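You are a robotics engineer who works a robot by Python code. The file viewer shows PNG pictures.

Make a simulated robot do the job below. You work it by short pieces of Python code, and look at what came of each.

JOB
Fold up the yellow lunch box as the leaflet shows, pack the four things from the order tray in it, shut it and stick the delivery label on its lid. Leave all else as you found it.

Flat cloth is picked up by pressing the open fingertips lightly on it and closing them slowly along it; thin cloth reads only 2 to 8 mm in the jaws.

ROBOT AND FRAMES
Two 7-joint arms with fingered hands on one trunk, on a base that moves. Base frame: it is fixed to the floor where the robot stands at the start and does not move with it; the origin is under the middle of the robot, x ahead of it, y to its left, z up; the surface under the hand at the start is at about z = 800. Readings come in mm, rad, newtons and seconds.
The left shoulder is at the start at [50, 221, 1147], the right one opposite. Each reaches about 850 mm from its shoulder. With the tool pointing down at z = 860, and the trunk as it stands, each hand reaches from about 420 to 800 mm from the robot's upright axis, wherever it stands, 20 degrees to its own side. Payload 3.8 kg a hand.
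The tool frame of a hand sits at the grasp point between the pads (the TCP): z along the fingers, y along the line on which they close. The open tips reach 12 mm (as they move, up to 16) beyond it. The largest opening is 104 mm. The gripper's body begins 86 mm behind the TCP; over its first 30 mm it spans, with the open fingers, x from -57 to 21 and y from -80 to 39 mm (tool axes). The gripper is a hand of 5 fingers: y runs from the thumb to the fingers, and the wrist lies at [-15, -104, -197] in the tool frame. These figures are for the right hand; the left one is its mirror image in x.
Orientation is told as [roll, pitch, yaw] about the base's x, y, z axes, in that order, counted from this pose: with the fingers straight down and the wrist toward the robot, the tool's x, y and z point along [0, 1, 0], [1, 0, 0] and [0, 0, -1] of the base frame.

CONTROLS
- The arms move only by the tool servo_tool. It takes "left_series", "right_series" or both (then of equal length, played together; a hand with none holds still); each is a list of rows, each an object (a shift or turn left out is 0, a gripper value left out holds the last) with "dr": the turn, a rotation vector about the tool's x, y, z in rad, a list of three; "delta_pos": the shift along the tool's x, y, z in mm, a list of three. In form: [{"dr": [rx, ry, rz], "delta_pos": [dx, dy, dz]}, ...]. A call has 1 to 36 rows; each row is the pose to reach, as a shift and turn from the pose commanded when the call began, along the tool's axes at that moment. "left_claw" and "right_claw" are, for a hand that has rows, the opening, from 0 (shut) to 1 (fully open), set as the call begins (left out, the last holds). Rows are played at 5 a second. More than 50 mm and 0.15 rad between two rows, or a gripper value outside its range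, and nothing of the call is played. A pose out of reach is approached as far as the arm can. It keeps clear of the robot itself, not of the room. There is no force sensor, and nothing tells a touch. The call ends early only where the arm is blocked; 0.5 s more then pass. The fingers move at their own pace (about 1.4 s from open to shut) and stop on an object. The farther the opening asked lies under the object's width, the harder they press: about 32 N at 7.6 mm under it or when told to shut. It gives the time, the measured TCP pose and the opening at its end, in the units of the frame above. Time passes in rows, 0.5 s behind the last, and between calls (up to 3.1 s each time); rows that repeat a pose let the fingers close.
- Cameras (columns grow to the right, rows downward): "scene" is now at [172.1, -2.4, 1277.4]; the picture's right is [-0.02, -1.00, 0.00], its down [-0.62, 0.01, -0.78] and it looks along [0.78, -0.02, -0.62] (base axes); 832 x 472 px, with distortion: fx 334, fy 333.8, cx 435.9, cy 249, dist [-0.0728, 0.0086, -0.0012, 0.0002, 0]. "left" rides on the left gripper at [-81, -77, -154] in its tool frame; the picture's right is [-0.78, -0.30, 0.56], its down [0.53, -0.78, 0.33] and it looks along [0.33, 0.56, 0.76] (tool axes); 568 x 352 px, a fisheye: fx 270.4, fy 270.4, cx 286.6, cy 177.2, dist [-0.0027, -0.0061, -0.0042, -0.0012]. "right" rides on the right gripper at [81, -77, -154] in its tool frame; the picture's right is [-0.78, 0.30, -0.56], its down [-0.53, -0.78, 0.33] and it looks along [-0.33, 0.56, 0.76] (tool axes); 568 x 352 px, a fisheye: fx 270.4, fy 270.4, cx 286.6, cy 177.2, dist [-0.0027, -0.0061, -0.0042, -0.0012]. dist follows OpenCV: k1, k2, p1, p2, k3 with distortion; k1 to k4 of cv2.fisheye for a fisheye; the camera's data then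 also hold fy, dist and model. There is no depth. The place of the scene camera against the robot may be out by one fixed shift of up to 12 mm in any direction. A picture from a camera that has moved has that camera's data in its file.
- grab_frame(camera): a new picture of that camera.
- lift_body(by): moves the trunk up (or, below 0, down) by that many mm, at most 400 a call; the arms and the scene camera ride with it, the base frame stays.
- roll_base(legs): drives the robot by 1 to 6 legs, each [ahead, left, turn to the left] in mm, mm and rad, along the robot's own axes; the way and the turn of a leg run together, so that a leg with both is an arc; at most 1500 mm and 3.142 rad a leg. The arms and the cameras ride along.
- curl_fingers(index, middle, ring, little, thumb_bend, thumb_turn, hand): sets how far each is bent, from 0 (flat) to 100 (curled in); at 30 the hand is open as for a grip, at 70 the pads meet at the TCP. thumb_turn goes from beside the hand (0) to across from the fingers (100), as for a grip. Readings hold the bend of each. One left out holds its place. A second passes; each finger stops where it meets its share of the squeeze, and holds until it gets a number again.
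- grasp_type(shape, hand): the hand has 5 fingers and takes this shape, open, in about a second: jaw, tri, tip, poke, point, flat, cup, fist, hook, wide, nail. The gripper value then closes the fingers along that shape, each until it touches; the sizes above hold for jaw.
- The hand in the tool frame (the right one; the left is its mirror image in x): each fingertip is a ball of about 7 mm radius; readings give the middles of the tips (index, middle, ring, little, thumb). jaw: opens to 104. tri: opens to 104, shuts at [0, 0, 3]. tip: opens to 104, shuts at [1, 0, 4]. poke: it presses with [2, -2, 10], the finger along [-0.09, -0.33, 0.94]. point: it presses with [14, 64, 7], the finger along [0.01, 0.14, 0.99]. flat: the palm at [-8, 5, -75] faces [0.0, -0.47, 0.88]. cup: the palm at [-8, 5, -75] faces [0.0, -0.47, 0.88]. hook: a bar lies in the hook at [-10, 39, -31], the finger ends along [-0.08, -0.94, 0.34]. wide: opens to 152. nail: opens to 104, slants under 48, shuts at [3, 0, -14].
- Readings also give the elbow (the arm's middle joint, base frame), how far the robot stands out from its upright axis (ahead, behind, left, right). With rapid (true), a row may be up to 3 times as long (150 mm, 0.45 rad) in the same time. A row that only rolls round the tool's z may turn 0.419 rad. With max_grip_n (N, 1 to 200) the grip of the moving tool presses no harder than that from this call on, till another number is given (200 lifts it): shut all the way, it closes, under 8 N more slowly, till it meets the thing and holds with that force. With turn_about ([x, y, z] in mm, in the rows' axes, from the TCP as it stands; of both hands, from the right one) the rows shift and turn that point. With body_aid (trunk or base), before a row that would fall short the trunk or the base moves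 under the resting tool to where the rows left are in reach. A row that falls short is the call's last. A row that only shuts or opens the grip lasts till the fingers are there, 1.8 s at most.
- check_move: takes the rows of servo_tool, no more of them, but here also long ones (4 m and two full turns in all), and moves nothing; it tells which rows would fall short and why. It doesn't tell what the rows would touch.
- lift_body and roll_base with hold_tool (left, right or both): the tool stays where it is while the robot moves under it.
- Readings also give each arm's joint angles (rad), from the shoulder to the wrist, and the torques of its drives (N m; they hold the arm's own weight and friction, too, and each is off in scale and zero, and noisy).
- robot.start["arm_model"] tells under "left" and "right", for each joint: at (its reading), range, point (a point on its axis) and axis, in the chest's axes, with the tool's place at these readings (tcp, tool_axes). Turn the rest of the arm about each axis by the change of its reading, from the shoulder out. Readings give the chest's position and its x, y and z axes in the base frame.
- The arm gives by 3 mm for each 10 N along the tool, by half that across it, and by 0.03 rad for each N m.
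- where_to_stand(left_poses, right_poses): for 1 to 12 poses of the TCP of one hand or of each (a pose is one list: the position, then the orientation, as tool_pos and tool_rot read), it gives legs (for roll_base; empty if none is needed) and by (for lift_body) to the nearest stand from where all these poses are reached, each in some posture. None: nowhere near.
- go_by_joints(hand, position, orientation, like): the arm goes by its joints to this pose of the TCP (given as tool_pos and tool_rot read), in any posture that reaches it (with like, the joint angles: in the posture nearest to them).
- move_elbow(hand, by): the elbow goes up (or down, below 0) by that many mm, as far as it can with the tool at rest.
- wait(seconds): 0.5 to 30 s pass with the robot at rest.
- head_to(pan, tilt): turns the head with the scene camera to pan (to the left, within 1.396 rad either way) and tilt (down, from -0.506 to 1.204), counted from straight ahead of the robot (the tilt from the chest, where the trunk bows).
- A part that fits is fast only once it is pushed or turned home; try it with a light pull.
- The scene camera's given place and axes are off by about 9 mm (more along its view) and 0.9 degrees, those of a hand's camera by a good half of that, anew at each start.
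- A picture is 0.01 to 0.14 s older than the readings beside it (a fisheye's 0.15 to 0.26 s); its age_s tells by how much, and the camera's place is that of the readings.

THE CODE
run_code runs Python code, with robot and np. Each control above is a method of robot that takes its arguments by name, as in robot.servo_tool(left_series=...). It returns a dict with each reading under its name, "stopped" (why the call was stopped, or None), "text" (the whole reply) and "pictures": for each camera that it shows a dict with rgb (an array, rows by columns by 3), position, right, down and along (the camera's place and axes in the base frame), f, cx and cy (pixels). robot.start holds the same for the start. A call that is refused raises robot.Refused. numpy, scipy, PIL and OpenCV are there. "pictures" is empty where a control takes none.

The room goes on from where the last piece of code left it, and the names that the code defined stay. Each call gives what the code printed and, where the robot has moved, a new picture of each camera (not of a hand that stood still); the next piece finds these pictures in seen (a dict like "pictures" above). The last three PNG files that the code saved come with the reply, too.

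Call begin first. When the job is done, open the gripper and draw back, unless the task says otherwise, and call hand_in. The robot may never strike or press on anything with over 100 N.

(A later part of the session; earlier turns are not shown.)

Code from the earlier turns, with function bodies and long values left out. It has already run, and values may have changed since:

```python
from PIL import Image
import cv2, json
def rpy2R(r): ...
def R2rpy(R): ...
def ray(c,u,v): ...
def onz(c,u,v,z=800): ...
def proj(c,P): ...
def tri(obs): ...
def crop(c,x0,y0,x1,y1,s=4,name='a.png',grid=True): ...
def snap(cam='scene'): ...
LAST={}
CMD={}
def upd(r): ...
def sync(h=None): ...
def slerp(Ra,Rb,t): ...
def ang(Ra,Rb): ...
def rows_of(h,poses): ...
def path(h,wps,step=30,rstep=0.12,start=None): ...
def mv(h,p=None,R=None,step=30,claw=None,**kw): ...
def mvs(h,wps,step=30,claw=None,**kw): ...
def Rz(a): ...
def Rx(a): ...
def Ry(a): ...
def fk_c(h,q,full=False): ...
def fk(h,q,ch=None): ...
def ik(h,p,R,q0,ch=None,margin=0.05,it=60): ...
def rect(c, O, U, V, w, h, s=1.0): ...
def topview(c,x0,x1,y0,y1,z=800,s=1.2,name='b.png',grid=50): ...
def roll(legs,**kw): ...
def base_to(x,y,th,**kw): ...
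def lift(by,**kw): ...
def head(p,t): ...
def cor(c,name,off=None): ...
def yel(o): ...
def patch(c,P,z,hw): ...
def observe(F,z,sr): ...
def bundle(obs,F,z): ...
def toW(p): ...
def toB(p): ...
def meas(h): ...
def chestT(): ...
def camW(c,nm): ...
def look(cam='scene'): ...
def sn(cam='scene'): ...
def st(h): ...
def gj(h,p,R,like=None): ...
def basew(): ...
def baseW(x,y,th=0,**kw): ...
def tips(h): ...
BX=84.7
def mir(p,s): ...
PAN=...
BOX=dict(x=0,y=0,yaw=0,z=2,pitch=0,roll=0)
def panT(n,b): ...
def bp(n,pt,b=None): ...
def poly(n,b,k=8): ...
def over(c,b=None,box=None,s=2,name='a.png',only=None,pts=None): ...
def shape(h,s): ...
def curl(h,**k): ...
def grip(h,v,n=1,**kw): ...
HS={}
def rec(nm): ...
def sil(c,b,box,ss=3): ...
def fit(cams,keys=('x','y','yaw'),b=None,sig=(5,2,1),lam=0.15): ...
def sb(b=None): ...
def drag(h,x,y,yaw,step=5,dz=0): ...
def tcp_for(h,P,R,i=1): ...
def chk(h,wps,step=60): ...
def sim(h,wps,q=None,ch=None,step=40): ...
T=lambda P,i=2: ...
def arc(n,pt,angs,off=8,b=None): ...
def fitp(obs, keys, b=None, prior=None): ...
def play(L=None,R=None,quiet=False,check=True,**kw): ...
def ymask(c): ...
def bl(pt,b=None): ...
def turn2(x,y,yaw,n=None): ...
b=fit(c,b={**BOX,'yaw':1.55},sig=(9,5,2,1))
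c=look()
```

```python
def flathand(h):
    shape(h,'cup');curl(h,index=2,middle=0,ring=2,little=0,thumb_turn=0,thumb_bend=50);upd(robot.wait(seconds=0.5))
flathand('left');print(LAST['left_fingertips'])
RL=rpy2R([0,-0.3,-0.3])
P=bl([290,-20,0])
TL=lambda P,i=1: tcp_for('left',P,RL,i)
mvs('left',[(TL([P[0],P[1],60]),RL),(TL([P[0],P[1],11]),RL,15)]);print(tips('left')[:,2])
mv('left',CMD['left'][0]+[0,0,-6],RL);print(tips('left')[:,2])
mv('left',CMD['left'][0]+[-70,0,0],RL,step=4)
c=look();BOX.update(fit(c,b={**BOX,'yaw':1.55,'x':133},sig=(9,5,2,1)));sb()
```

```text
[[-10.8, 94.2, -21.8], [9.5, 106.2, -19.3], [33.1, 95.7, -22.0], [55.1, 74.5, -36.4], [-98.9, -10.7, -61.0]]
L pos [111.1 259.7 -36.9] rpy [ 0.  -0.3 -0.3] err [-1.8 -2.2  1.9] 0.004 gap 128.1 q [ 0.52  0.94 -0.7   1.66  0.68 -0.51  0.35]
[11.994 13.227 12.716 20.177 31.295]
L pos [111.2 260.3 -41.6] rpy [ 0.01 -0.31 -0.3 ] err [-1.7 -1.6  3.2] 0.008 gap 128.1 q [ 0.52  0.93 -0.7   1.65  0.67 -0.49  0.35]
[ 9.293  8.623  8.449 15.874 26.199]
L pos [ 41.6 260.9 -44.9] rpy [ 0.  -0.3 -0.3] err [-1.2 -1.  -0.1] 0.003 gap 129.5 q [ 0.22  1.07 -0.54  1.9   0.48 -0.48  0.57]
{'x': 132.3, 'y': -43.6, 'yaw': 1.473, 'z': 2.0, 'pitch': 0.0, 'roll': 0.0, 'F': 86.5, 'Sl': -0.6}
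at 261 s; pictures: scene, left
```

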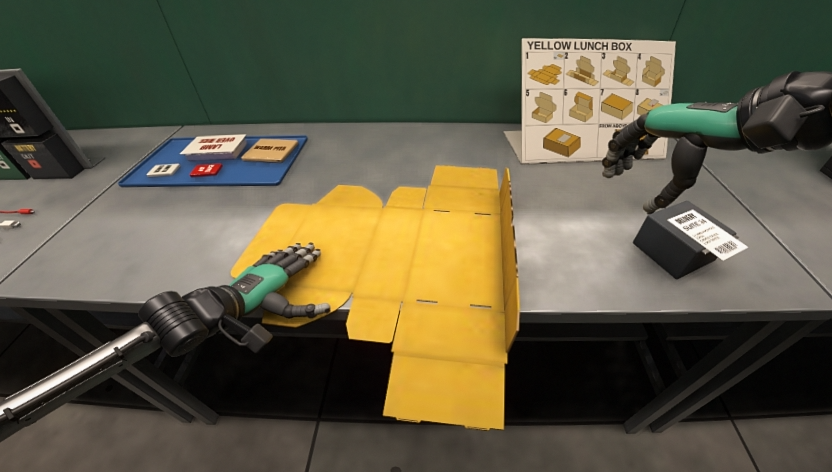

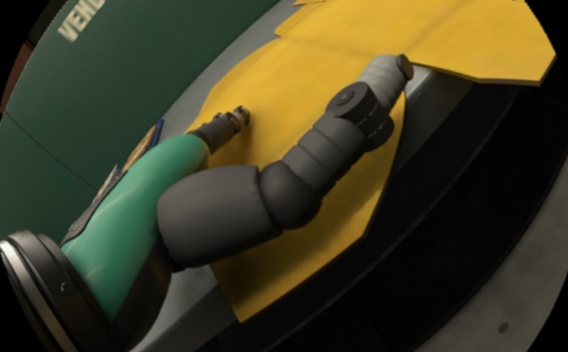

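```python
mv('left',CMD['left'][0]+[0,0,-4],RL)
mv('left',CMD['left'][0]+[-45,0,0],RL,step=4)
mv('left',CMD['left'][0]+[0,0,60],RL,step=15)
c=look();BOX.update(fit(c,b={**BOX,'yaw':1.55,'x':125},sig=(9,5,2,1)));sb()
```

```text
L pos [ 41.9 259.9 -45.1] rpy [ 0.   -0.31 -0.3 ] err [-1.  -2.1  3.7] 0.014 gap 129.8 q [ 0.21  1.05 -0.53  1.89  0.46 -0.47  0.57]
L pos [ -2.9 260.1 -45.5] rpy [ 0.01 -0.31 -0.3 ] err [-0.8 -1.8  3.3] 0.015 gap 129.5 q [-0.04  1.12 -0.38  2.03  0.32 -0.45  0.7 ]
L pos [ -3.6 258.7  11.9] rpy [ 0.  -0.3 -0.3] err [-1.4 -3.2  0.7] 0.001 gap 128.1 q [-0.04  1.29 -0.3   2.17  0.43 -0.53  0.78]
{'x': 118.8, 'y': -42.1, 'yaw': 1.552, 'z': 2.0, 'pitch': 0.0, 'roll': 0.0, 'F': 86.5, 'Sl': -0.6}
at 267 s; pictures: scene, left
```

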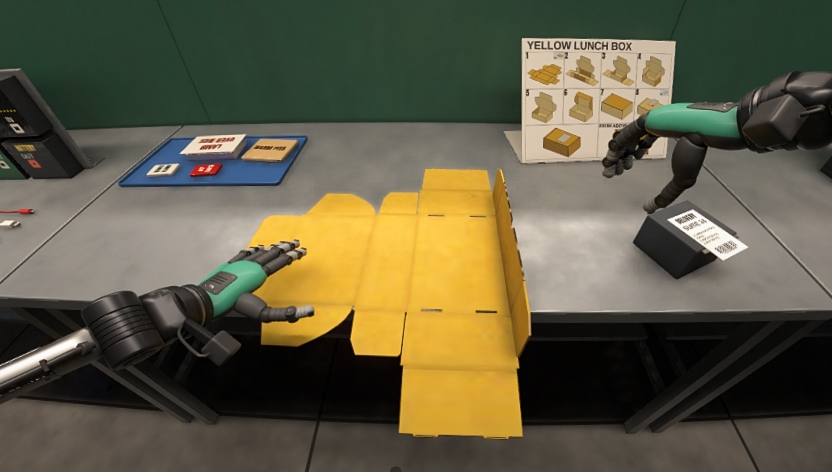

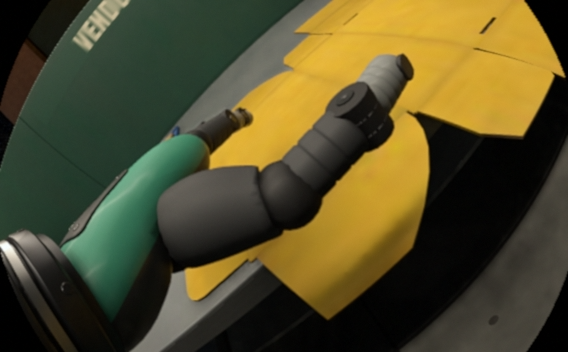

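```python
KN=np.array([[7,24,-80],[-11,27,-79],[-28,23,-81],[-43,13,-85],[6,-42,-108.]]);FL=[91,99,93,80,116]
def hand_s(h,ft=None):
    ft=np.array(LAST[h+'_fingertips'] if ft is None else ft,float).copy()
    if h=='left': ft[:,0]*=-1
    S=[];N=[]
    for i in range(5):
        a,b=KN[i],ft[i];d=b-a;c=np.linalg.norm(d);u=d/c
        if i<4: n=np.cross(u,[1,0,0.])
        else:
            n=np.array([0.35*np.clip(b[0]/50,0,1)+.1,-1,-0.3]);n=n-u*(n@u)
        n/=np.linalg.norm(n)
        hgt=np.sqrt(max(0,3*c*(FL[i]-c)/8)) if c<FL[i] else 0
        for t in np.linspace(0,1,9):
            r=(10.5-3.5*t) if i<4 else np.interp(t,[0,.25,.5,.8,1],[15,17,12,10,7.5])
            S.append([*(a+d*t+n*hgt*4*t*(1-t)),r]);N.append('IMRLT'[i]+('tip' if t==1 else ''))
    for t in np.linspace(0,1,5):
        for x in(-40,-16,6):
            S.append([x*(1-.3*t)-4*t,14-75*t,-90-42*t,17+3*t]);N.append('palm')
    for p in[(-15,-62,-142,36),(-15,-82,-168,33),(-15,-104,-197,40),(-45,-104,-197,36),(15,-104,-197,36)]: S.append(p);N.append('wrist')
    S.append([86,-86,-166,27]);N.append('cam');S.append([50,-90,-172,12]);N.append('cam')
    S=np.array(S,float)
    if h=='left': S[:,0]*=-1
    return S,N
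def handW(h,p,R,ft=None):
    S,N=hand_s(h,ft);return S[:,:3]@R.T+p,S[:,3],N
def drawhand(o,c,h,p,R,ft=None,x0=0,y0=0,s=1):
    P,r,N=handW(h,p,R,ft);uv=(proj(c,P)-[x0-.5,y0-.5])*s;d=(P-c['position'])@c['along']
    for q,rr,dd in zip(uv,r,d): cv2.circle(o,(int(q[0]),int(q[1])),int(rr/dd*c['f']*s),(255,255,0),1)
def pdist(P,n,b):
    R,t=panT(n,b);Q=(P-t)@R;pl=np.array(PAN[n][3],np.float32)
    d2=np.array([max(0,-cv2.pointPolygonTest(pl,(float(q[0]),float(q[1])),True)) for q in Q])
    return np.hypot(d2,np.maximum(0,np.abs(Q[:,2]+1)-1))
def clear(h,p,R,b=None,ft=None,lim=8,other=None):
    b=b or BOX;P,r,N=handW(h,p,R,ft);out={}
    def add(k,d):
        for i in np.where(d<lim)[0]: out[k+':'+N[i]]=round(min(out.get(k+':'+N[i],99),float(d[i])))
    for n in PAN: add(n,pdist(P,n,b)-r)
    add('table',np.hypot(np.maximum(0,-P[:,0]),np.maximum(0,P[:,2]))-r)
    if other is not None:
        P2,r2,N2=handW(*other);add('hand',(np.linalg.norm(P[:,None]-P2[None],axis=2)-r2).min(1)-r-15)
    return out
ims=[]
for nm in['flat','cup','point','poke','hook','wide','jaw','jawshut']:
    c,(p,R),ft=HS[nm];o=cv2.resize(c['rgb'][0:200,390:630],None,fx=1.5,fy=1.5,interpolation=cv2.INTER_CUBIC);drawhand(o,c,'right',p,R,ft,390,0,1.5);ims.append(o)
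Image.fromarray(np.vstack([np.hstack(ims[:4]),np.hstack(ims[4:])])).save('a.png')
c=sn();o=c['rgb'].copy()
for h in('left','right'): drawhand(o,c,h,*meas(h))
Image.fromarray(o).save('b.png')
```

```text
at 267 s; pictures: a.png, b.png
```

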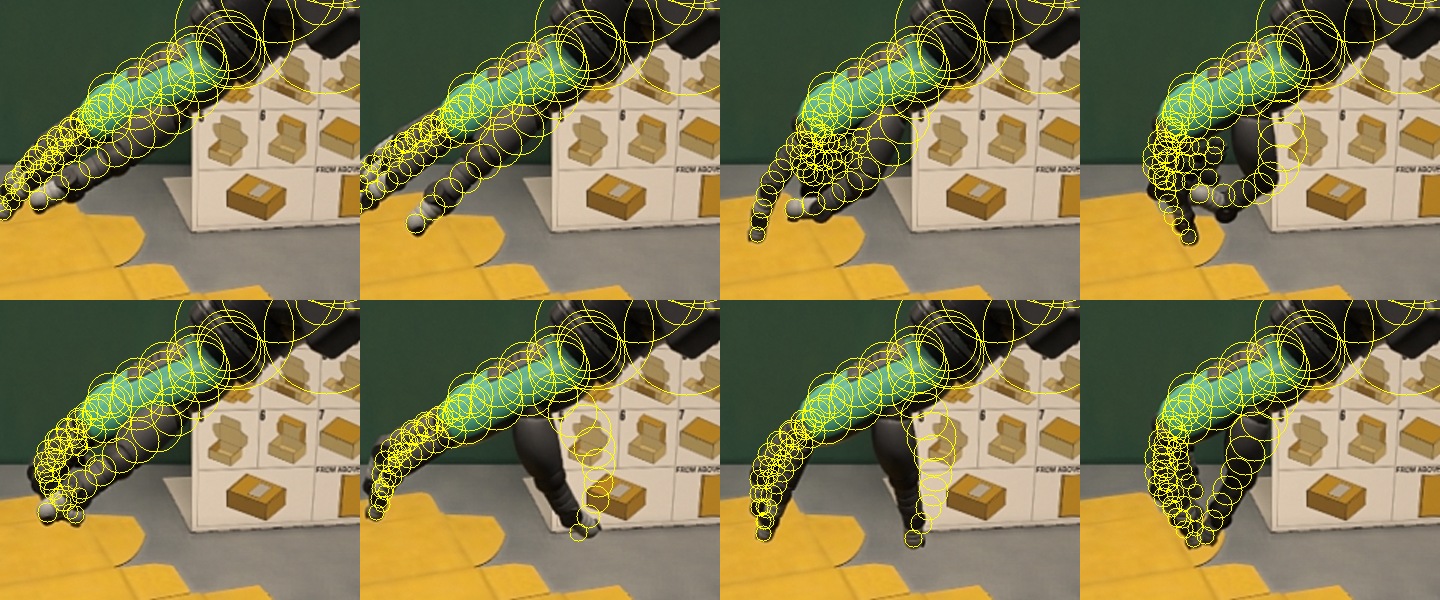

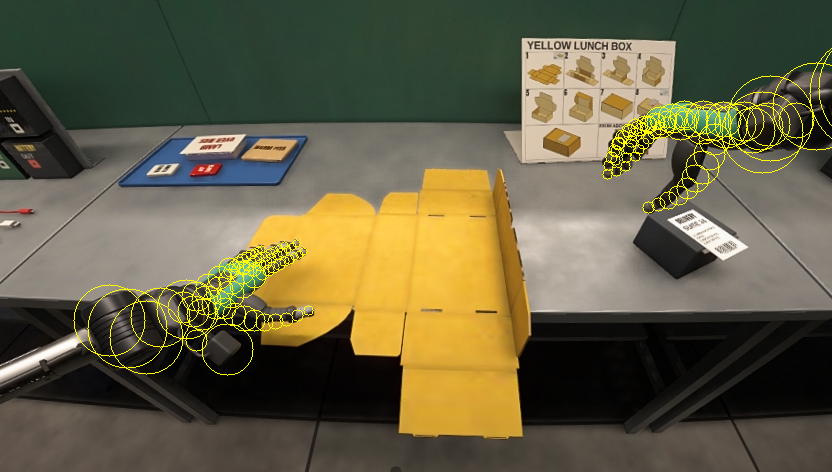

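```python
KN[4]=[8,-35,-95];FL[4]=100
shape('right','cup');curl('right',index=3,middle=0,ring=3,little=0,thumb_turn=0,thumb_bend=20)
curl('left',thumb_turn=25,thumb_bend=75);upd(robot.wait(seconds=0.7))
print(LAST['right_fingertips'],LAST['left_fingertips'])
RRh=rpy2R([0,-0.12,0.08])
pR=tcp_for('right',bl([-15,85,7]),RRh,1)
for th in(0,90,120,135): print(th,clear('right',pR,RRh,{**BOX,'B':th}))
def lpose(th,r,y,yaw,pit=-0.45,i=2,off=9):
    R=rpy2R([0,pit,yaw]);return tcp_for('left',bp('B',[BX+r,y,-off],{**BOX,'B':th}),R,i),R
plan=[(0,195,160,-0.3),(10,195,160,-0.3),(20,195,155,-0.4),(30,190,110,-0.6),(40,165,85,-0.8),(50,130,85,-1.0),(60,100,85,-1.1),(70,78,85,-1.1),(90,76,85,-1.1),(110,76,85,-1.1),(135,76,85,-1.1)]
for a in plan: print(a,clear('left',*lpose(*a),{**BOX,'B':a[0]},lim=4,other=('right',pR,RRh)))
print(chk('right',[(pR+[0,0,130],RRh),(pR,RRh)]))
print(chk('left',[lpose(-10,195,230,-0.3)]+[lpose(*a) for a in plan]))
```

```text
[[11.6, 92.4, -20.7], [-9.9, 108.7, -21.3], [-32.2, 94.8, -20.2], [-55.2, 75.4, -36.0], [107.8, -36.2, -83.7]] [[-11.4, 94.8, -22.2], [11.3, 106.7, -19.1], [32.1, 95.1, -22.3], [55.1, 74.5, -36.4], [-75.1, 11.2, -32.8]]
0 {'base:I': 5, 'base:Itip': -3, 'base:M': 6, 'base:Mtip': 0, 'base:R': 3, 'base:Rtip': -3, 'table:I': 7, 'table:Itip': -1, 'table:M': 8, 'table:Mtip': 2, 'table:R': 5, 'table:Rtip': -1}
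90 {'base:I': 5, 'base:Itip': -3, 'base:M': 6, 'base:Mtip': 0, 'base:R': 3, 'base:Rtip': -3, 'table:I': 7, 'table:Itip': -1, 'table:M': 8, 'table:Mtip': 2, 'table:R': 5, 'table:Rtip': -1}
120 {'base:I': 5, 'base:Itip': -3, 'base:M': 6, 'base:Mtip': 0, 'base:R': 3, 'base:Rtip': -3, 'table:I': 7, 'table:Itip': -1, 'table:M': 8, 'table:Mtip': 2, 'table:R': 5, 'table:Rtip': -1}
135 {'base:I': 5, 'base:Itip': -3, 'base:M': 6, 'base:Mtip': 0, 'base:R': 3, 'base:Rtip': -3, 'table:I': 7, 'table:Itip': -1, 'table:M': 8, 'table:Mtip': 2, 'table:R': 5, 'table:Rtip': -1}
(0, 195, 160, -0.3) {'Dl:I': -6, 'Dl:Itip': 0, 'Dl:M': -8, 'Dl:Mtip': -2, 'Dl:R': -8, 'Dl:Rtip': 0, 'Dl:L': -6, 'Dl:Ltip': -4}
(10, 195, 160, -0.3) {'Dl:I': -7, 'Dl:Itip': -7, 'Dl:M': -7, 'Dl:Mtip': -6, 'Dl:R': -8, 'Dl:Rtip': 0, 'Dl:L': -2, 'Dl:Ltip': 1}
(20, 195, 155, -0.4) {'Dl:I': -2, 'Dl:Itip': -2, 'Dl:M': -6, 'Dl:Mtip': -6, 'Dl:R': -6, 'Dl:Rtip': 0, 'Dl:L': 3}
(30, 190, 110, -0.6) {'L:M': -2, 'L:Mtip': -2, 'L:R': 0, 'L:Rtip': 0, 'Dl:I': -8, 'Dl:Itip': 2, 'Dl:M': -9, 'Dl:Mtip': 1, 'Dl:R': 0, 'Dl:Rtip': 3, 'Dl:palm': 3}
(40, 165, 85, -0.8) {'L:I': 2, 'L:Itip': 4, 'L:M': -8, 'L:Mtip': 1, 'L:R': 2, 'L:Rtip': 0, 'Dl:I': -8, 'Dl:Itip': 4, 'Dl:M': -7, 'Dl:palm': -1}
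(50, 130, 85, -1.0) {'L:I': 3, 'L:Itip': 3, 'L:M': -6, 'L:Mtip': 2, 'L:Rtip': 0, 'Dl:I': -8, 'Dl:Itip': 2, 'Dl:M': 0}
(60, 100, 85, -1.1) {'B:I': 0, 'B:Itip': 1, 'B:M': 1, 'B:Mtip': 3, 'L:I': 3, 'L:Itip': 3, 'L:M': -6, 'L:Mtip': 3, 'L:Rtip': 0, 'EBl:I': 3, 'EBl:Itip': 2, 'Dl:I': -6, 'Dl:Itip': 2, 'Dl:M': 2}
(70, 78, 85, -1.1) {'B:I': -4, 'B:Itip': 3, 'B:M': -6, 'B:Mtip': 4, 'B:Rtip': 0, 'L:M': 0, 'EBl:I': -6, 'EBl:Itip': 3, 'Dl:M': 4}
(90, 76, 85, -1.1) {'B:I': -4, 'B:M': -7, 'B:Rtip': 0, 'L:M': 2, 'EBl:I': -6}
(110, 76, 85, -1.1) {'B:I': -5, 'B:Itip': 3, 'B:M': -7, 'B:Mtip': 2, 'B:Rtip': 0, 'L:M': 0, 'L:Mtip': 4, 'EBl:I': -7, 'EBl:Itip': 3, 'hand:T': 4, 'hand:Ttip': 0}
(135, 76, 85, -1.1) {'B:I': -4, 'B:Itip': -2, 'B:M': -4, 'B:Mtip': -3, 'B:Rtip': 0, 'L:Itip': 1, 'L:M': -2, 'L:Mtip': -3, 'EBl:I': -6, 'EBl:Itip': 0, 'EBl:Ttip': 4, 'Dl:I': 1, 'Dl:Itip': -1, 'hand:T': 1, 'hand:Ttip': 2}
every row is in reach [8 rows]
every row is in reach [16 rows]
at 270 s; pictures: scene, right, left
```

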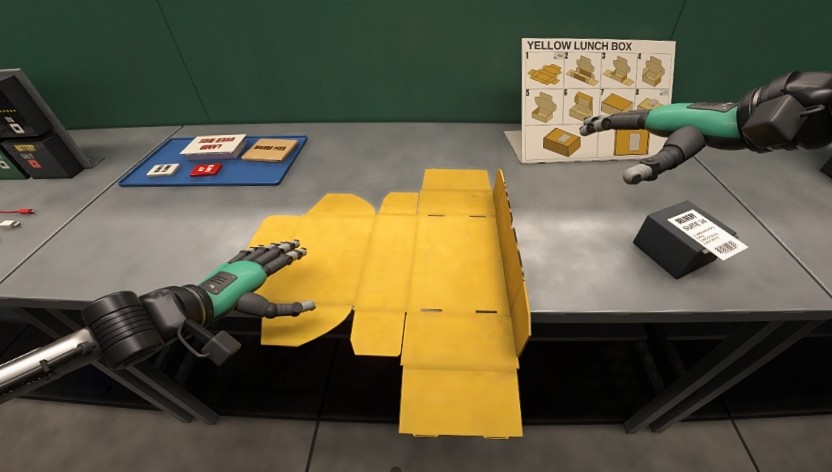

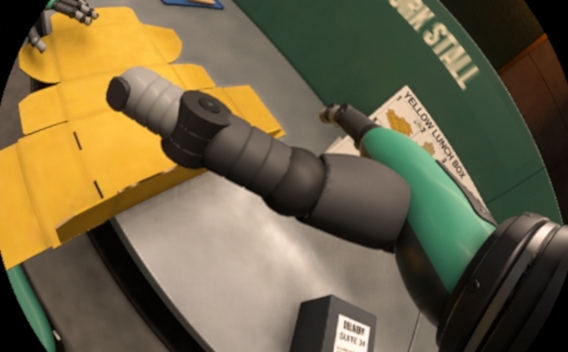

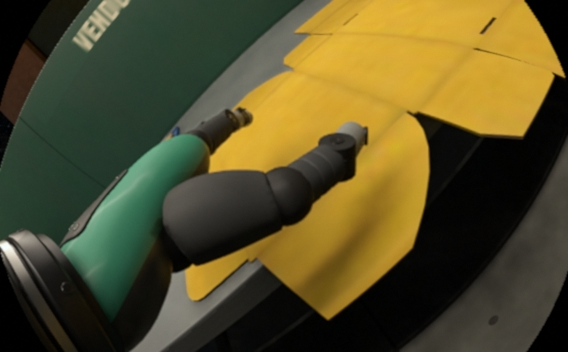

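```python
pR=tcp_for('right',bl([-10,80,7]),RRh,1)
mvs('right',[(pR+[0,0,150],RRh),(pR+[0,0,8],RRh,20)]);print(tips('right')[:,2])
mv('right',pR+[0,0,-7],RRh,step=5);print(tips('right')[:,2])
def lpose(th,r,y,yaw,pit=-0.45,i=1,off=9):
    R=rpy2R([0,pit,yaw]);return tcp_for('left',bp('B',[BX+r,y,-off],{**BOX,'B':th}),R,i),R
p0,RL=lpose(0,195,240,-0.3)
mvs('left',[(p0+[0,0,70],RL),(p0+[0,0,-30],RL),(lpose(0,195,155,-0.3)[0]+[0,0,-30],RL,20)])
plan=[(0,195,155,-0.3),(10,195,150,-0.3),(20,195,125,-0.4),(30,190,95,-0.6),(40,170,75,-0.8)]
mvs('left',[lpose(*a) for a in plan],step=10)
c=look();b=fit(c,('x','y','yaw'),b={**BOX,'B':32,'L':12},sig=(2,1));sb(b);over(c,b);print(st('right'))
```

```text
R pos [-65.7 -48.6 -17.5] rpy [ 0.   -0.12  0.08] err [ 1.4  0.6 -0.3] 0.003 gap 158.3 q [ 0.94  0.74 -1.46  2.22  0.11 -1.43  1.43]
[13.957 16.429 13.656 28.407 61.57 ]
R pos [-64.7 -47.  -27.1] rpy [ 0.   -0.15  0.08] err [2.5 2.2 5.1] 0.029 gap 158.8 q [ 0.92  0.73 -1.48  2.2   0.05 -1.4   1.44]
[ 7.045 16.466  6.731 20.841 50.773]
Traceback (most recent call last):
  File "code46", line 8, in <module>
    mvs('left',[(p0+[0,0,70],RL),(p0+[0,0,-30],RL),(lpose(0,195,155,-0.3)[0]+[0,0,-30],RL,20)])
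    ~~~^^^^^^^^^^^^^^^^^^^^^^^^^^^^^^^^^^^^^^^^^^^^^^^^^^^^^^^^^^^^^^^^^^^^^^^^^^^^^^^^^^^^^^^^
  File "code4", line 58, in mvs
    return play(**{h[0].upper():s},**kw)
  File "code34", line 12, in play
    if 'every row is in reach' not in t: raise RuntimeError(f'PRECHECK [{n} rows] '+'\n'.join(l for l in t.split('\n') if 'fingertips' not in l))
                                         ^^^^^^^^^^^^^^^^^^^^^^^^^^^^^^^^^^^^^^^^^^^^^^^^^^^^^^^^^^^^^^^^^^^^^^^^^^^^^^^^^^^^^^^^^^^^^^^^^^^^^^^^
RuntimeError: PRECHECK [16 rows] left hand would fall short: row 7 (row 7: joint 1, 4 at its end (1 is at the shoulder); short by 19.0 mm and 0.017 rad; another posture of the arm reaches the last pose; with body_aid the robot looks for a place from which the rows are in reach)
at 275 s; pictures: scene, right
```

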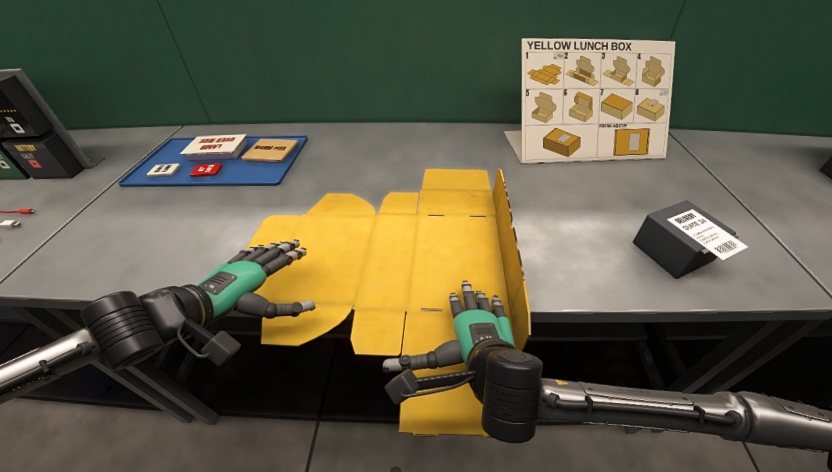

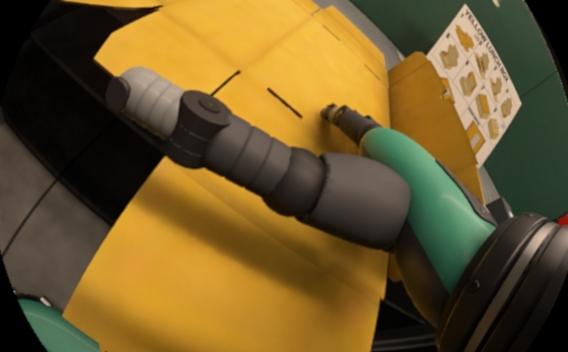

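```python
p0,RL=lpose(0,310,160,-0.6)
w=[(p0+[40,0,90],RL),(p0+[0,0,60],RL),(p0+[0,0,-30],RL),(lpose(0,195,160,-0.6)[0]+[0,0,-30],RL,20)]
for p,R in path('left',w,25):
    d=clear('left',p,R,lim=4)
    if d: print(p.round(),d)
mvs('left',w)
plan=[(0,195,160,-0.6),(10,195,150,-0.6),(20,195,125,-0.6),(30,190,95,-0.7),(40,170,75,-0.8)]
mvs('left',[lpose(*a) for a in plan],step=10)
c=look();b=fit(c,('x','y','yaw'),b={**BOX,'B':32,'L':12},sig=(2,1));sb(b);over(c,b);print(st('right'))
```

```text
L pos [-116.4  282.1 -100.2] rpy [ 0.   -0.45 -0.6 ] err [-1.5  1.4  0.4] 0.004 gap 89.9 q [-0.62  0.76  0.14  1.94  1.98 -0.4  -1.47]
L pos [-21.7 230.8  41.8] rpy [ 0.   -0.45 -0.8 ] err [-0.4 -4.2  1. ] 0.006 gap 90.6 q [-0.2   1.41 -0.13  2.08  2.11 -0.27 -1.02]
{'x': 126.5, 'y': -54.8, 'yaw': 1.456, 'z': 2.0, 'pitch': 0.0, 'roll': 0.0, 'F': 86.5, 'Sl': -0.6, 'B': 32.0, 'L': 12.0}
R pos [-63.7 -48.4 -28. ] rpy [ 0.01 -0.15  0.07] err [3.5 0.9 4.2] 0.027 gap 159.3 q [ 0.92  0.74 -1.48  2.2   0.05 -1.41  1.45]
at 285 s; pictures: scene, left, a.png
```

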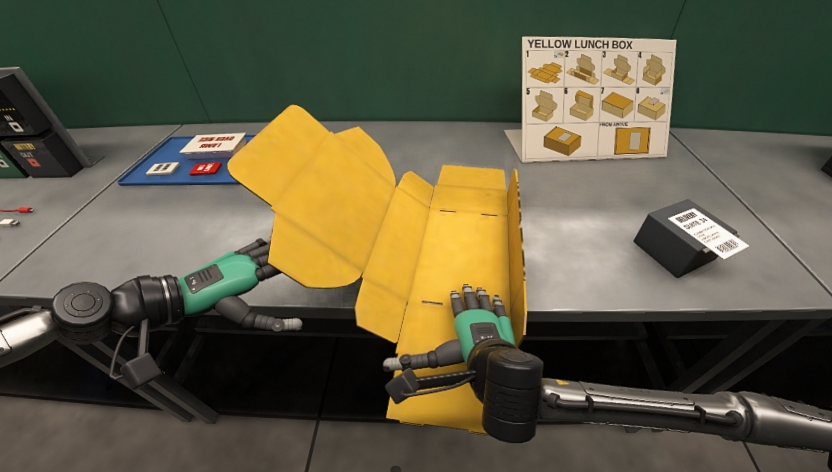

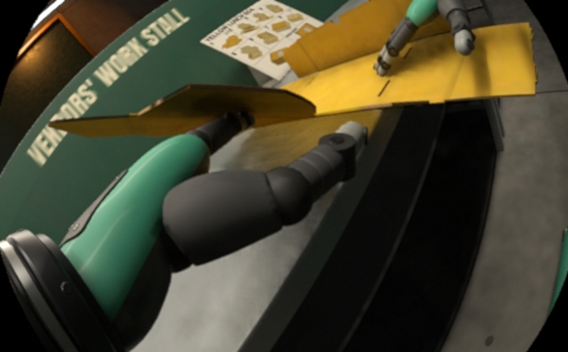

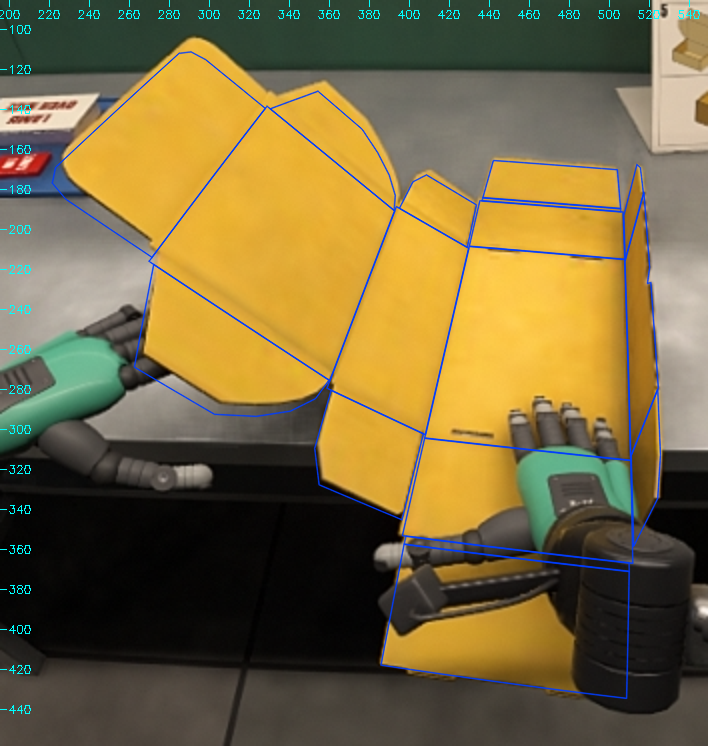

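```python
BOX.update(fit(c,('x','y','yaw','B','L','Dl'),b={**b,'L':15},sig=(3,2,1)));sb()
b0=dict(BOX);BOX.update(L=0,Dl=0)
print(clear('right',*meas('right'),{**BOX,'B':135},lim=6))
plan=[(44,165,80,-0.85),(52,130,80,-1.0),(62,100,80,-1.1),(72,76,80,-1.2),(85,74,80,-1.2),(97,74,80,-1.2)]
mvs('left',[lpose(*a) for a in plan],step=8)
c=look();b=fit(c,('x','y','yaw','B','L'),b={**BOX,'B':95,'L':0},sig=(3,2,1));sb(b);over(c,b);print(st('right'))
```

```text
{'x': 125.9, 'y': -54.8, 'yaw': 1.452, 'z': 2.0, 'pitch': 0.0, 'roll': 0.0, 'F': 86.5, 'Sl': -0.6, 'B': 37.8, 'L': 8.4, 'Dl': 2.6}
{'base:Itip': 0, 'base:M': 5, 'base:Mtip': 0, 'base:Rtip': 2, 'table:Itip': 2, 'table:Mtip': 2, 'table:Rtip': 4}
L pos [ 14.4 114.4  21. ] rpy [ 0.   -0.47 -1.2 ] err [-0.9 -1.9  4.9] 0.020 gap 90.8 q [ 0.49  0.87 -0.6   1.76  1.82 -0.79 -1.08]
{'x': 125.9, 'y': -60.0, 'yaw': 1.428, 'z': 2.0, 'pitch': 0.0, 'roll': 0.0, 'F': 86.5, 'Sl': -0.6, 'B': 98.1, 'L': -0.5, 'Dl': 0.0}
R pos [-65.7 -48.8 -28.2] rpy [ 0.01 -0.14  0.07] err [1.5 0.4 4. ] 0.024 gap 157.3 q [ 0.91  0.74 -1.48  2.19  0.05 -1.4   1.45]
at 290 s; pictures: scene, left, a.png
```

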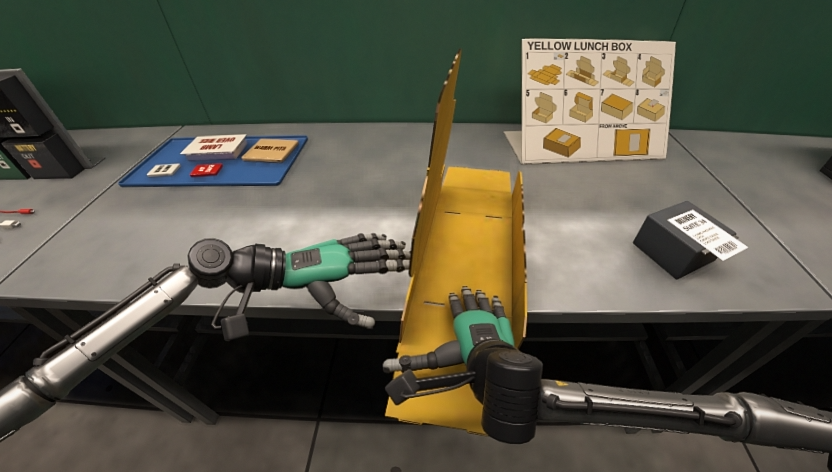

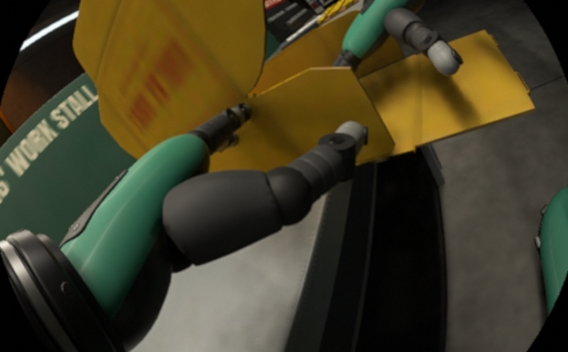

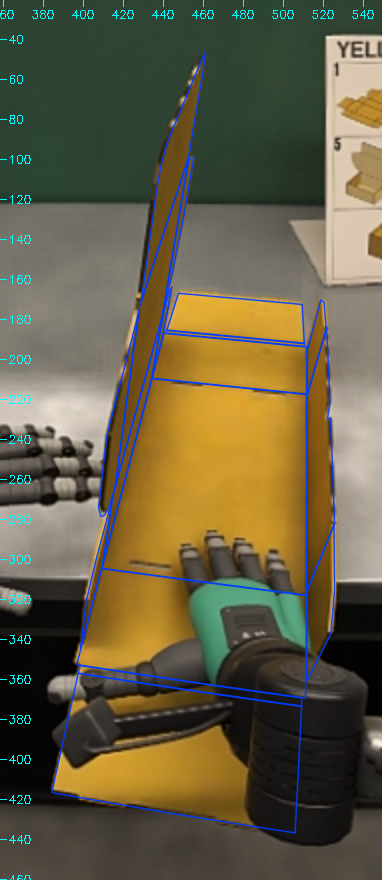

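```python
BOX.update(b);BOX['L']=0
print(clear('right',*meas('right'),{**BOX,'B':135},lim=6))
plan=[(a,76,80,-1.25,-0.4) for a in (104,110,116,122,127,131)]
print(clear('left',*lpose(*plan[-1]),{**BOX,'B':131},lim=5,other=('right',*meas('right'))))
mvs('left',[lpose(*a) for a in plan],step=8)
c=look();b=fit(c,('x','y','yaw','B','L'),b={**BOX,'B':131,'L':3},sig=(3,2,1));sb(b);over(c,b,name='b.png');print(st('right'))
BOX.update(x=b['x'],y=b['y'],yaw=b['yaw'])
mvs('left',[lpose(a,76,80,-1.25,-0.4) for a in range(125,59,-6)],step=8)
robot.wait(seconds=1)
c=look();b=fit(c,('x','y','yaw','B','L'),b={**BOX,'B':90,'L':0},sig=(5,3,2,1));sb(b);over(c,b)
```

```text
{'base:Itip': 0, 'base:Mtip': -1, 'base:R': 6, 'base:Rtip': 0, 'table:Itip': 2, 'table:Mtip': 1, 'table:Rtip': 2}
{'B:Itip': 2, 'B:Mtip': 0}
L pos [12.2 71.7 13.1] rpy [ 0.   -0.42 -1.25] err [-1.3 -2.4  3.9] 0.017 gap 91.8 q [ 0.59  0.78 -0.7   1.75  1.66 -0.81 -0.95]
{'x': 127.2, 'y': -69.7, 'yaw': 1.447, 'z': 2.0, 'pitch': 0.0, 'roll': 0.0, 'F': 86.5, 'Sl': -0.6, 'B': 122.2, 'L': 3.6, 'Dl': 0.0}
R pos [-66.  -45.9 -28. ] rpy [-0.   -0.15  0.09] err [1.1 3.3 4.2] 0.028 gap 157.9 q [ 0.92  0.73 -1.48  2.19  0.05 -1.4   1.44]
L pos [ 21.  146.   10.8] rpy [ 0.01 -0.43 -1.25] err [-2.7 -0.9  5. ] 0.028 gap 89.9 q [ 0.53  0.87 -0.58  1.65  1.87 -0.91 -1.18]
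{'x': 126.8, 'y': -75.4, 'yaw': 1.47, 'z': 2.0, 'pitch': 0.0, 'roll': 0.0, 'F': 86.5, 'Sl': -0.6, 'B': 63.7, 'L': 1.7, 'Dl': 0.0}
at 299 s; pictures: scene, left, b.png, a.png
```

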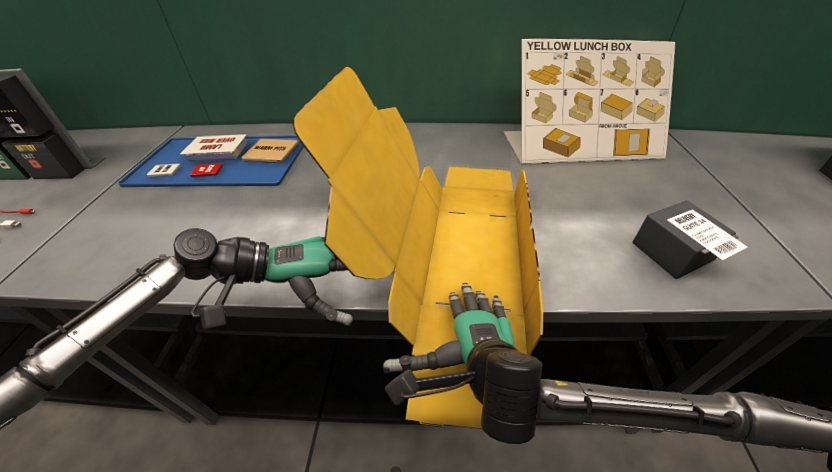

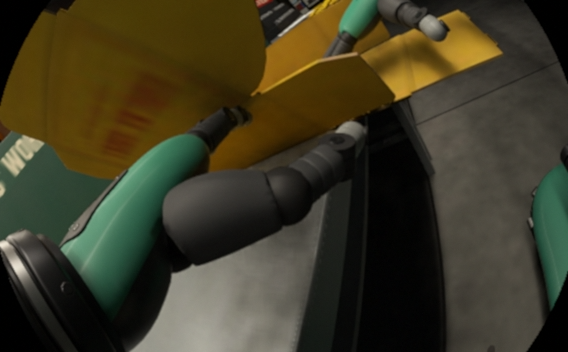

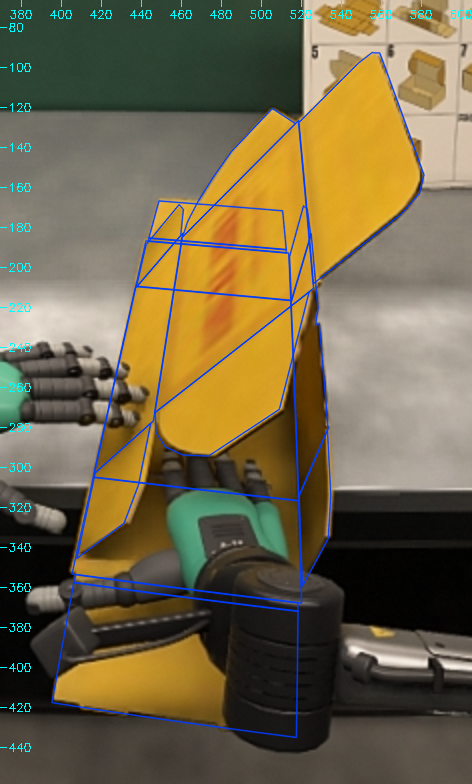

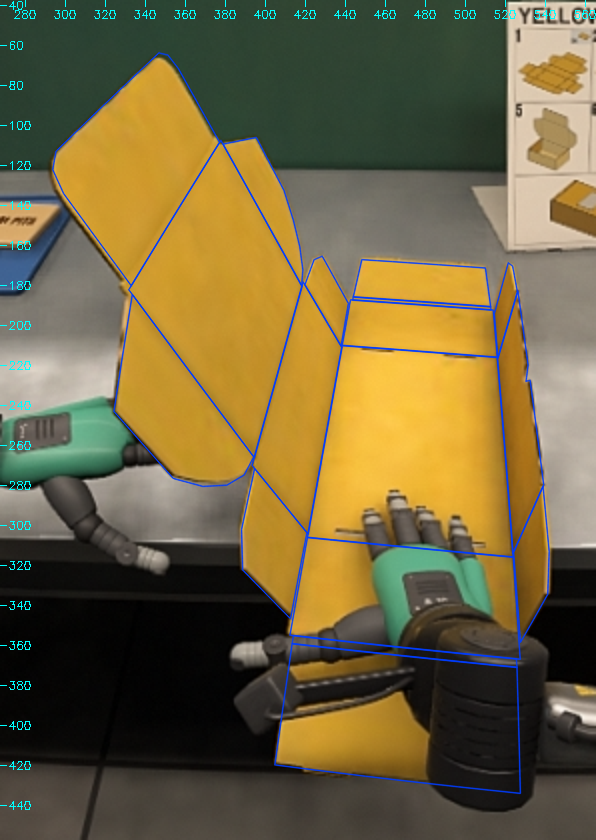

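```python
BOX.update(b)
Rb,tb=panT('B',BOX);print((tips('left')-tb)@Rb-[BX,0,0],LAST['left_bend'],LAST['left_fingertips'])
over(c,box=[320,200,450,330],s=6,only=[],pts=tips('left')[:4])
cr=look('right');over(cr,box=[0,0,568,352],s=2,only=[],pts=tips('left')[:4],name='b.png');
```

```text
[[ 83.124 106.622 -14.945]
 [ 87.865  81.86   -9.059]
 [ 91.507  66.777 -29.996]
 [109.639  55.976 -56.58 ]
 [ 81.392 197.563 -67.867]] [2.0, 0.0, 2.0, 0.0, 78.0, 25.0] [[-11.3, 94.2, -22.1], [10.0, 108.9, -22.8], [32.1, 95.1, -22.3], [55.1, 74.5, -36.4], [-75.1, 11.2, -32.8]]
at 299 s; pictures: a.png, b.png
```

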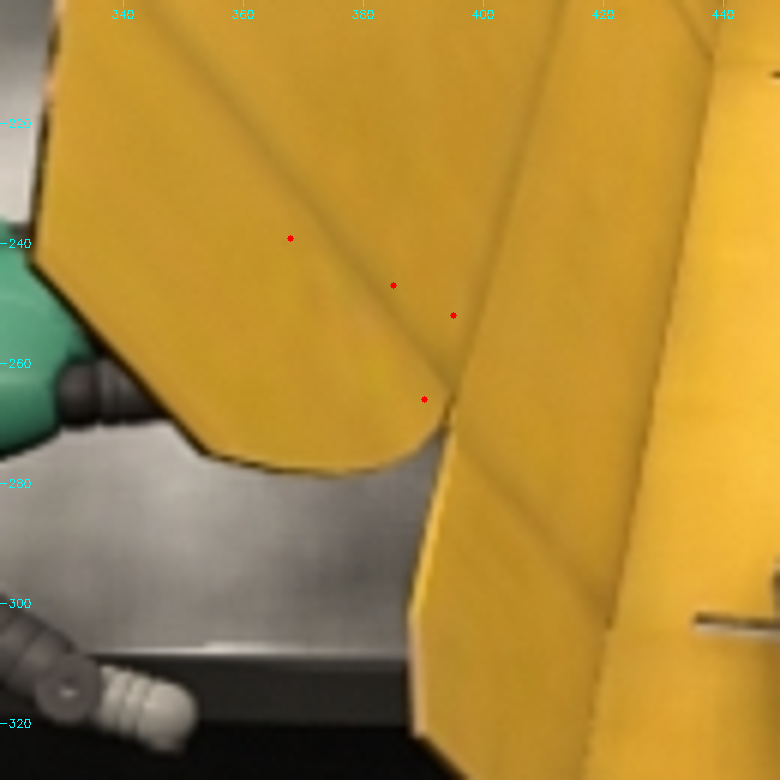

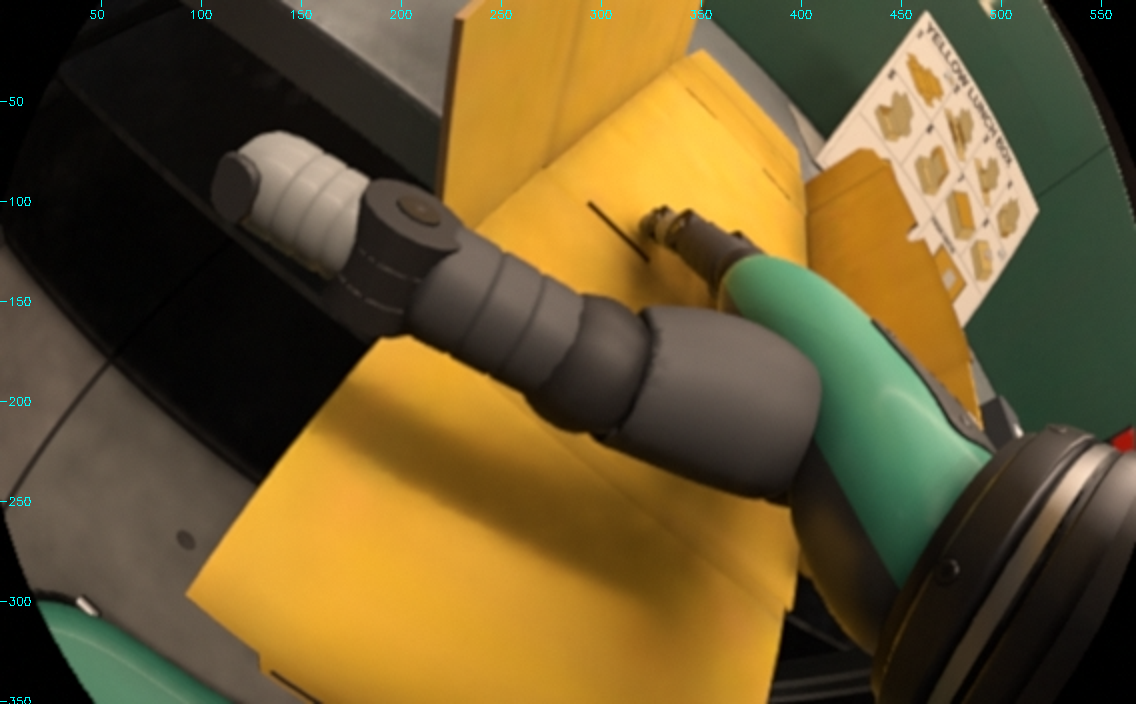

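```python
def lpose(th,r,y,yaw,pit=-0.45,i=1,off=9):
    R=rpy2R([0,pit,yaw]);return tcp_for('left',bp('B',[BX+r,y,-off],{**BOX,'B':th}),R,i),R
mvs('left',[lpose(70,84,80,-1.25,-0.4),lpose(78,92,80,-1.25,-0.4),lpose(78,102,80,-1.25,-0.4,off=12),lpose(74,104,80,-1.25,-0.4,off=25)],step=5)
c=look();b=fit(c,('x','y','yaw','B','L'),b={**BOX,'B':78,'L':0},sig=(5,3,2,1));sb(b);over(c,b);
```

```text
L pos [ 19.6 151.5  32.7] rpy [ 0.   -0.4  -1.25] err [-3.1 -1.5  1. ] 0.004 gap 89.9 q [ 0.56  0.92 -0.59  1.7   1.87 -0.93 -1.1 ]
{'x': 126.8, 'y': -75.3, 'yaw': 1.47, 'z': 2.0, 'pitch': 0.0, 'roll': 0.0, 'F': 86.5, 'Sl': -0.6, 'B': 80.3, 'L': 0.0, 'Dl': 0.0}
at 303 s; pictures: scene, left, a.png
```

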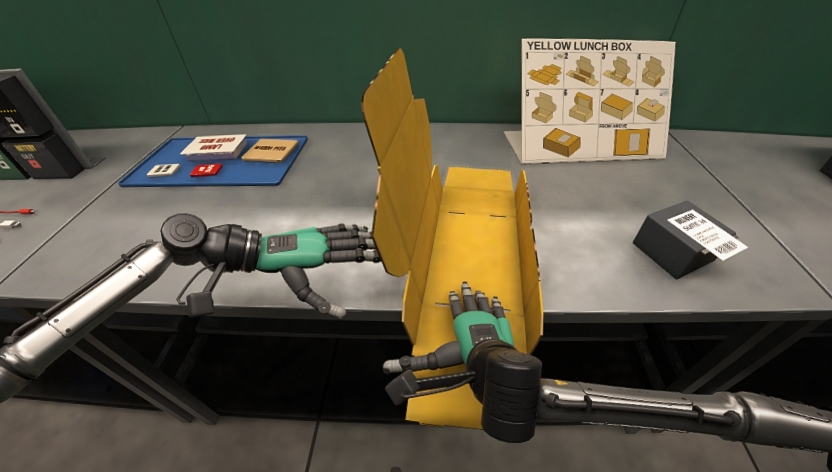

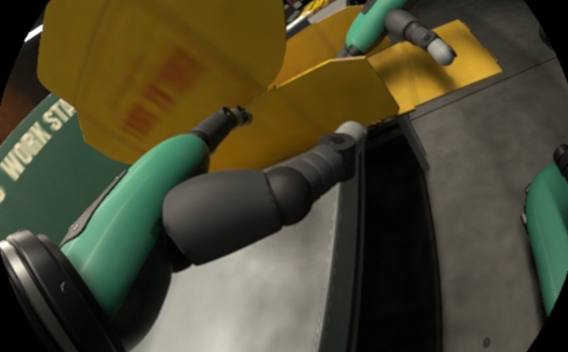

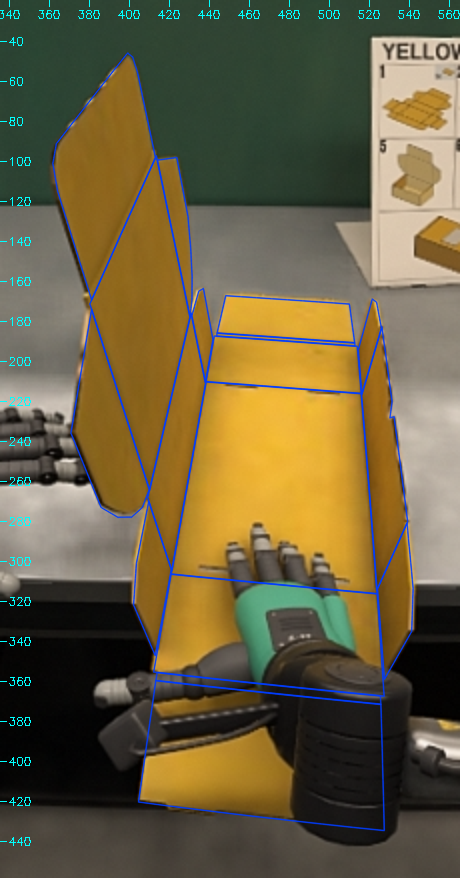

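```python
BOX.update(b)
RRh=rpy2R([0,-0.1,BOX['yaw']-np.pi/2+0.1])
pR=tcp_for('right',bl([-15,75,8]),RRh,0);pR=pR+(bl([-15,75,0])-(pR+RRh@np.array([-10,106,-20])))*[1,1,0]
mvs('right',[(CMD['right'][0]+[0,0,20],None,10),(pR+[0,0,15],RRh,10)],quiet=True)
curl('right',index=4,middle=4,ring=4)
mv('right',pR+[0,0,-9],RRh,step=6);print(tips('right')[:,2])
print(clear('right',*meas('right'),{**BOX,'B':132,'L':10},lim=6))
def lp2(B,L,r=115,y=75,yaw=-1.25,pit=-0.4,off=9):
    R=rpy2R([0,pit,yaw]);return tcp_for('left',bp('L',[BX+r,y,-off],{**BOX,'B':B,'L':L}),R,1),R
mvs('left',[lp2(80,0,off=25)]+[lp2(a,(a-80)/5) for a in range(80,126,5)],step=8)
c=look();b=fit(c,('x','y','yaw','B','L'),b={**BOX,'B':124,'L':9},sig=(3,2,1));sb(b);over(c,b)
Rb,tb=panT('L',b);print((tips('left')-tb)@Rb-[BX,0,0])
```

```text
R pos [-51.  -71.  -24.2] rpy [ 0.01 -0.15 -0.01] err [1.8 1.5 9. ] 0.051 gap 157.9 q [ 0.92  0.77 -1.45  2.19  0.07 -1.42  1.48]
[ 9.307  7.136  8.278 23.772 53.789]
{'base:Itip': 0, 'base:M': 4, 'base:Mtip': -2, 'base:R': 5, 'base:Rtip': -1, 'table:Itip': 2, 'table:Mtip': 0, 'table:Rtip': 1}
L pos [13.  33.6 42.6] rpy [ 0.   -0.41 -1.25] err [-2.2 -3.2  3. ] 0.008 gap 88.7 q [ 0.7   0.75 -0.78  1.8   1.55 -0.81 -0.76]
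{'x': 124.1, 'y': -75.8, 'yaw': 1.472, 'z': 2.0, 'pitch': 0.0, 'roll': 0.0, 'F': 86.5, 'Sl': -0.6, 'B': 123.4, 'L': 5.9, 'Dl': 0.0}
[[110.856  99.353  -2.961]
 [125.209  74.202  -7.934]
 [105.583  59.881 -18.166]
 [ 89.19   48.963 -45.811]
 [ 68.22  190.94  -26.461]]
at 312 s; pictures: scene, right, left, a.png
```

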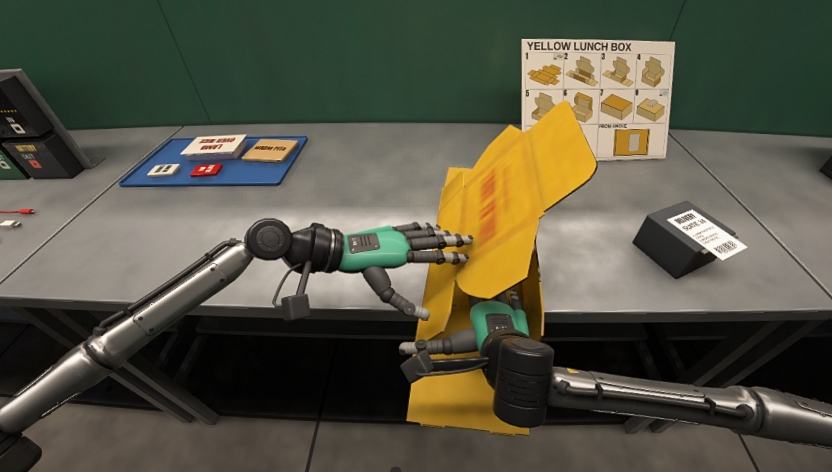

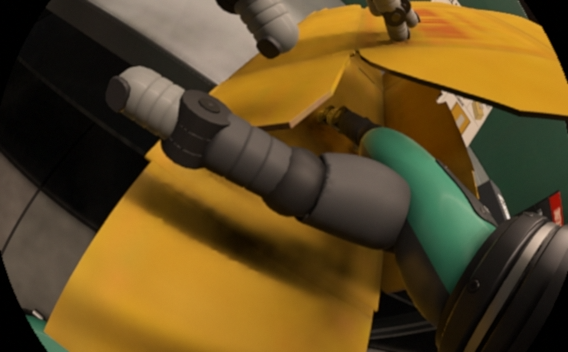

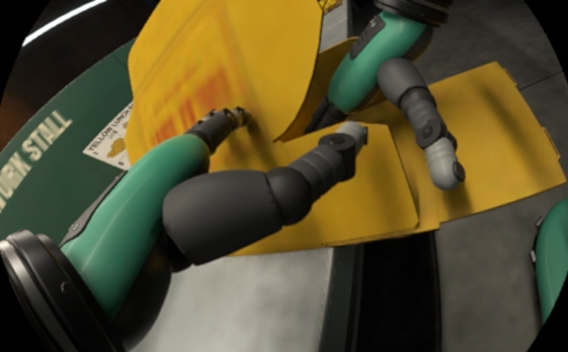

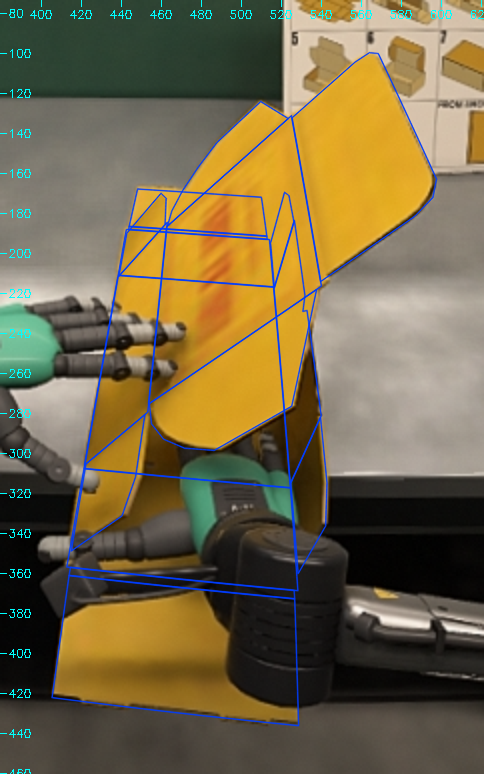

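```python
BOX.update(x=b['x'],y=b['y'],yaw=b['yaw'])
mvs('left',[lp2(a,9) for a in (128,131,133)],step=5)
c=look();b=fit(c,('x','y','yaw','B','L'),b={**BOX,'B':131,'L':6},sig=(3,2,1));sb(b)
mvs('left',[lp2(a,(a-85)/5,r=120,off=9+(130-a)/6) for a in range(128,80,-6)]+[lp2(80,0,r=125,off=45)],step=10)
robot.wait(seconds=1)
c=look();b=fit(c,('x','y','yaw','B','L','F'),b={**BOX,'B':89,'L':0},sig=(3,2,1));sb(b);over(c,b);
```

```text
L pos [ 8.3 22.4 26.5] rpy [ 0.   -0.41 -1.25] err [-3.  -2.   2.4] 0.006 gap 91.9 q [ 0.68  0.72 -0.81  1.78  1.51 -0.78 -0.76]
{'x': 124.3, 'y': -75.6, 'yaw': 1.475, 'z': 2.0, 'pitch': 0.0, 'roll': 0.0, 'F': 86.5, 'Sl': -0.6, 'B': 132.8, 'L': 5.4, 'Dl': 0.0}
L pos [ 25.7 164.5  52.8] rpy [ 0.   -0.4  -1.25] err [-3.  -1.9  2.1] 0.003 gap 90.1 q [ 0.6   0.95 -0.57  1.7   1.9  -0.96 -1.09]
{'x': 124.6, 'y': -75.0, 'yaw': 1.474, 'z': 2.0, 'pitch': 0.0, 'roll': 0.0, 'F': 85.9, 'Sl': -0.6, 'B': 89.6, 'L': 5.8, 'Dl': 0.0}
at 319 s; pictures: scene, left, a.png
```

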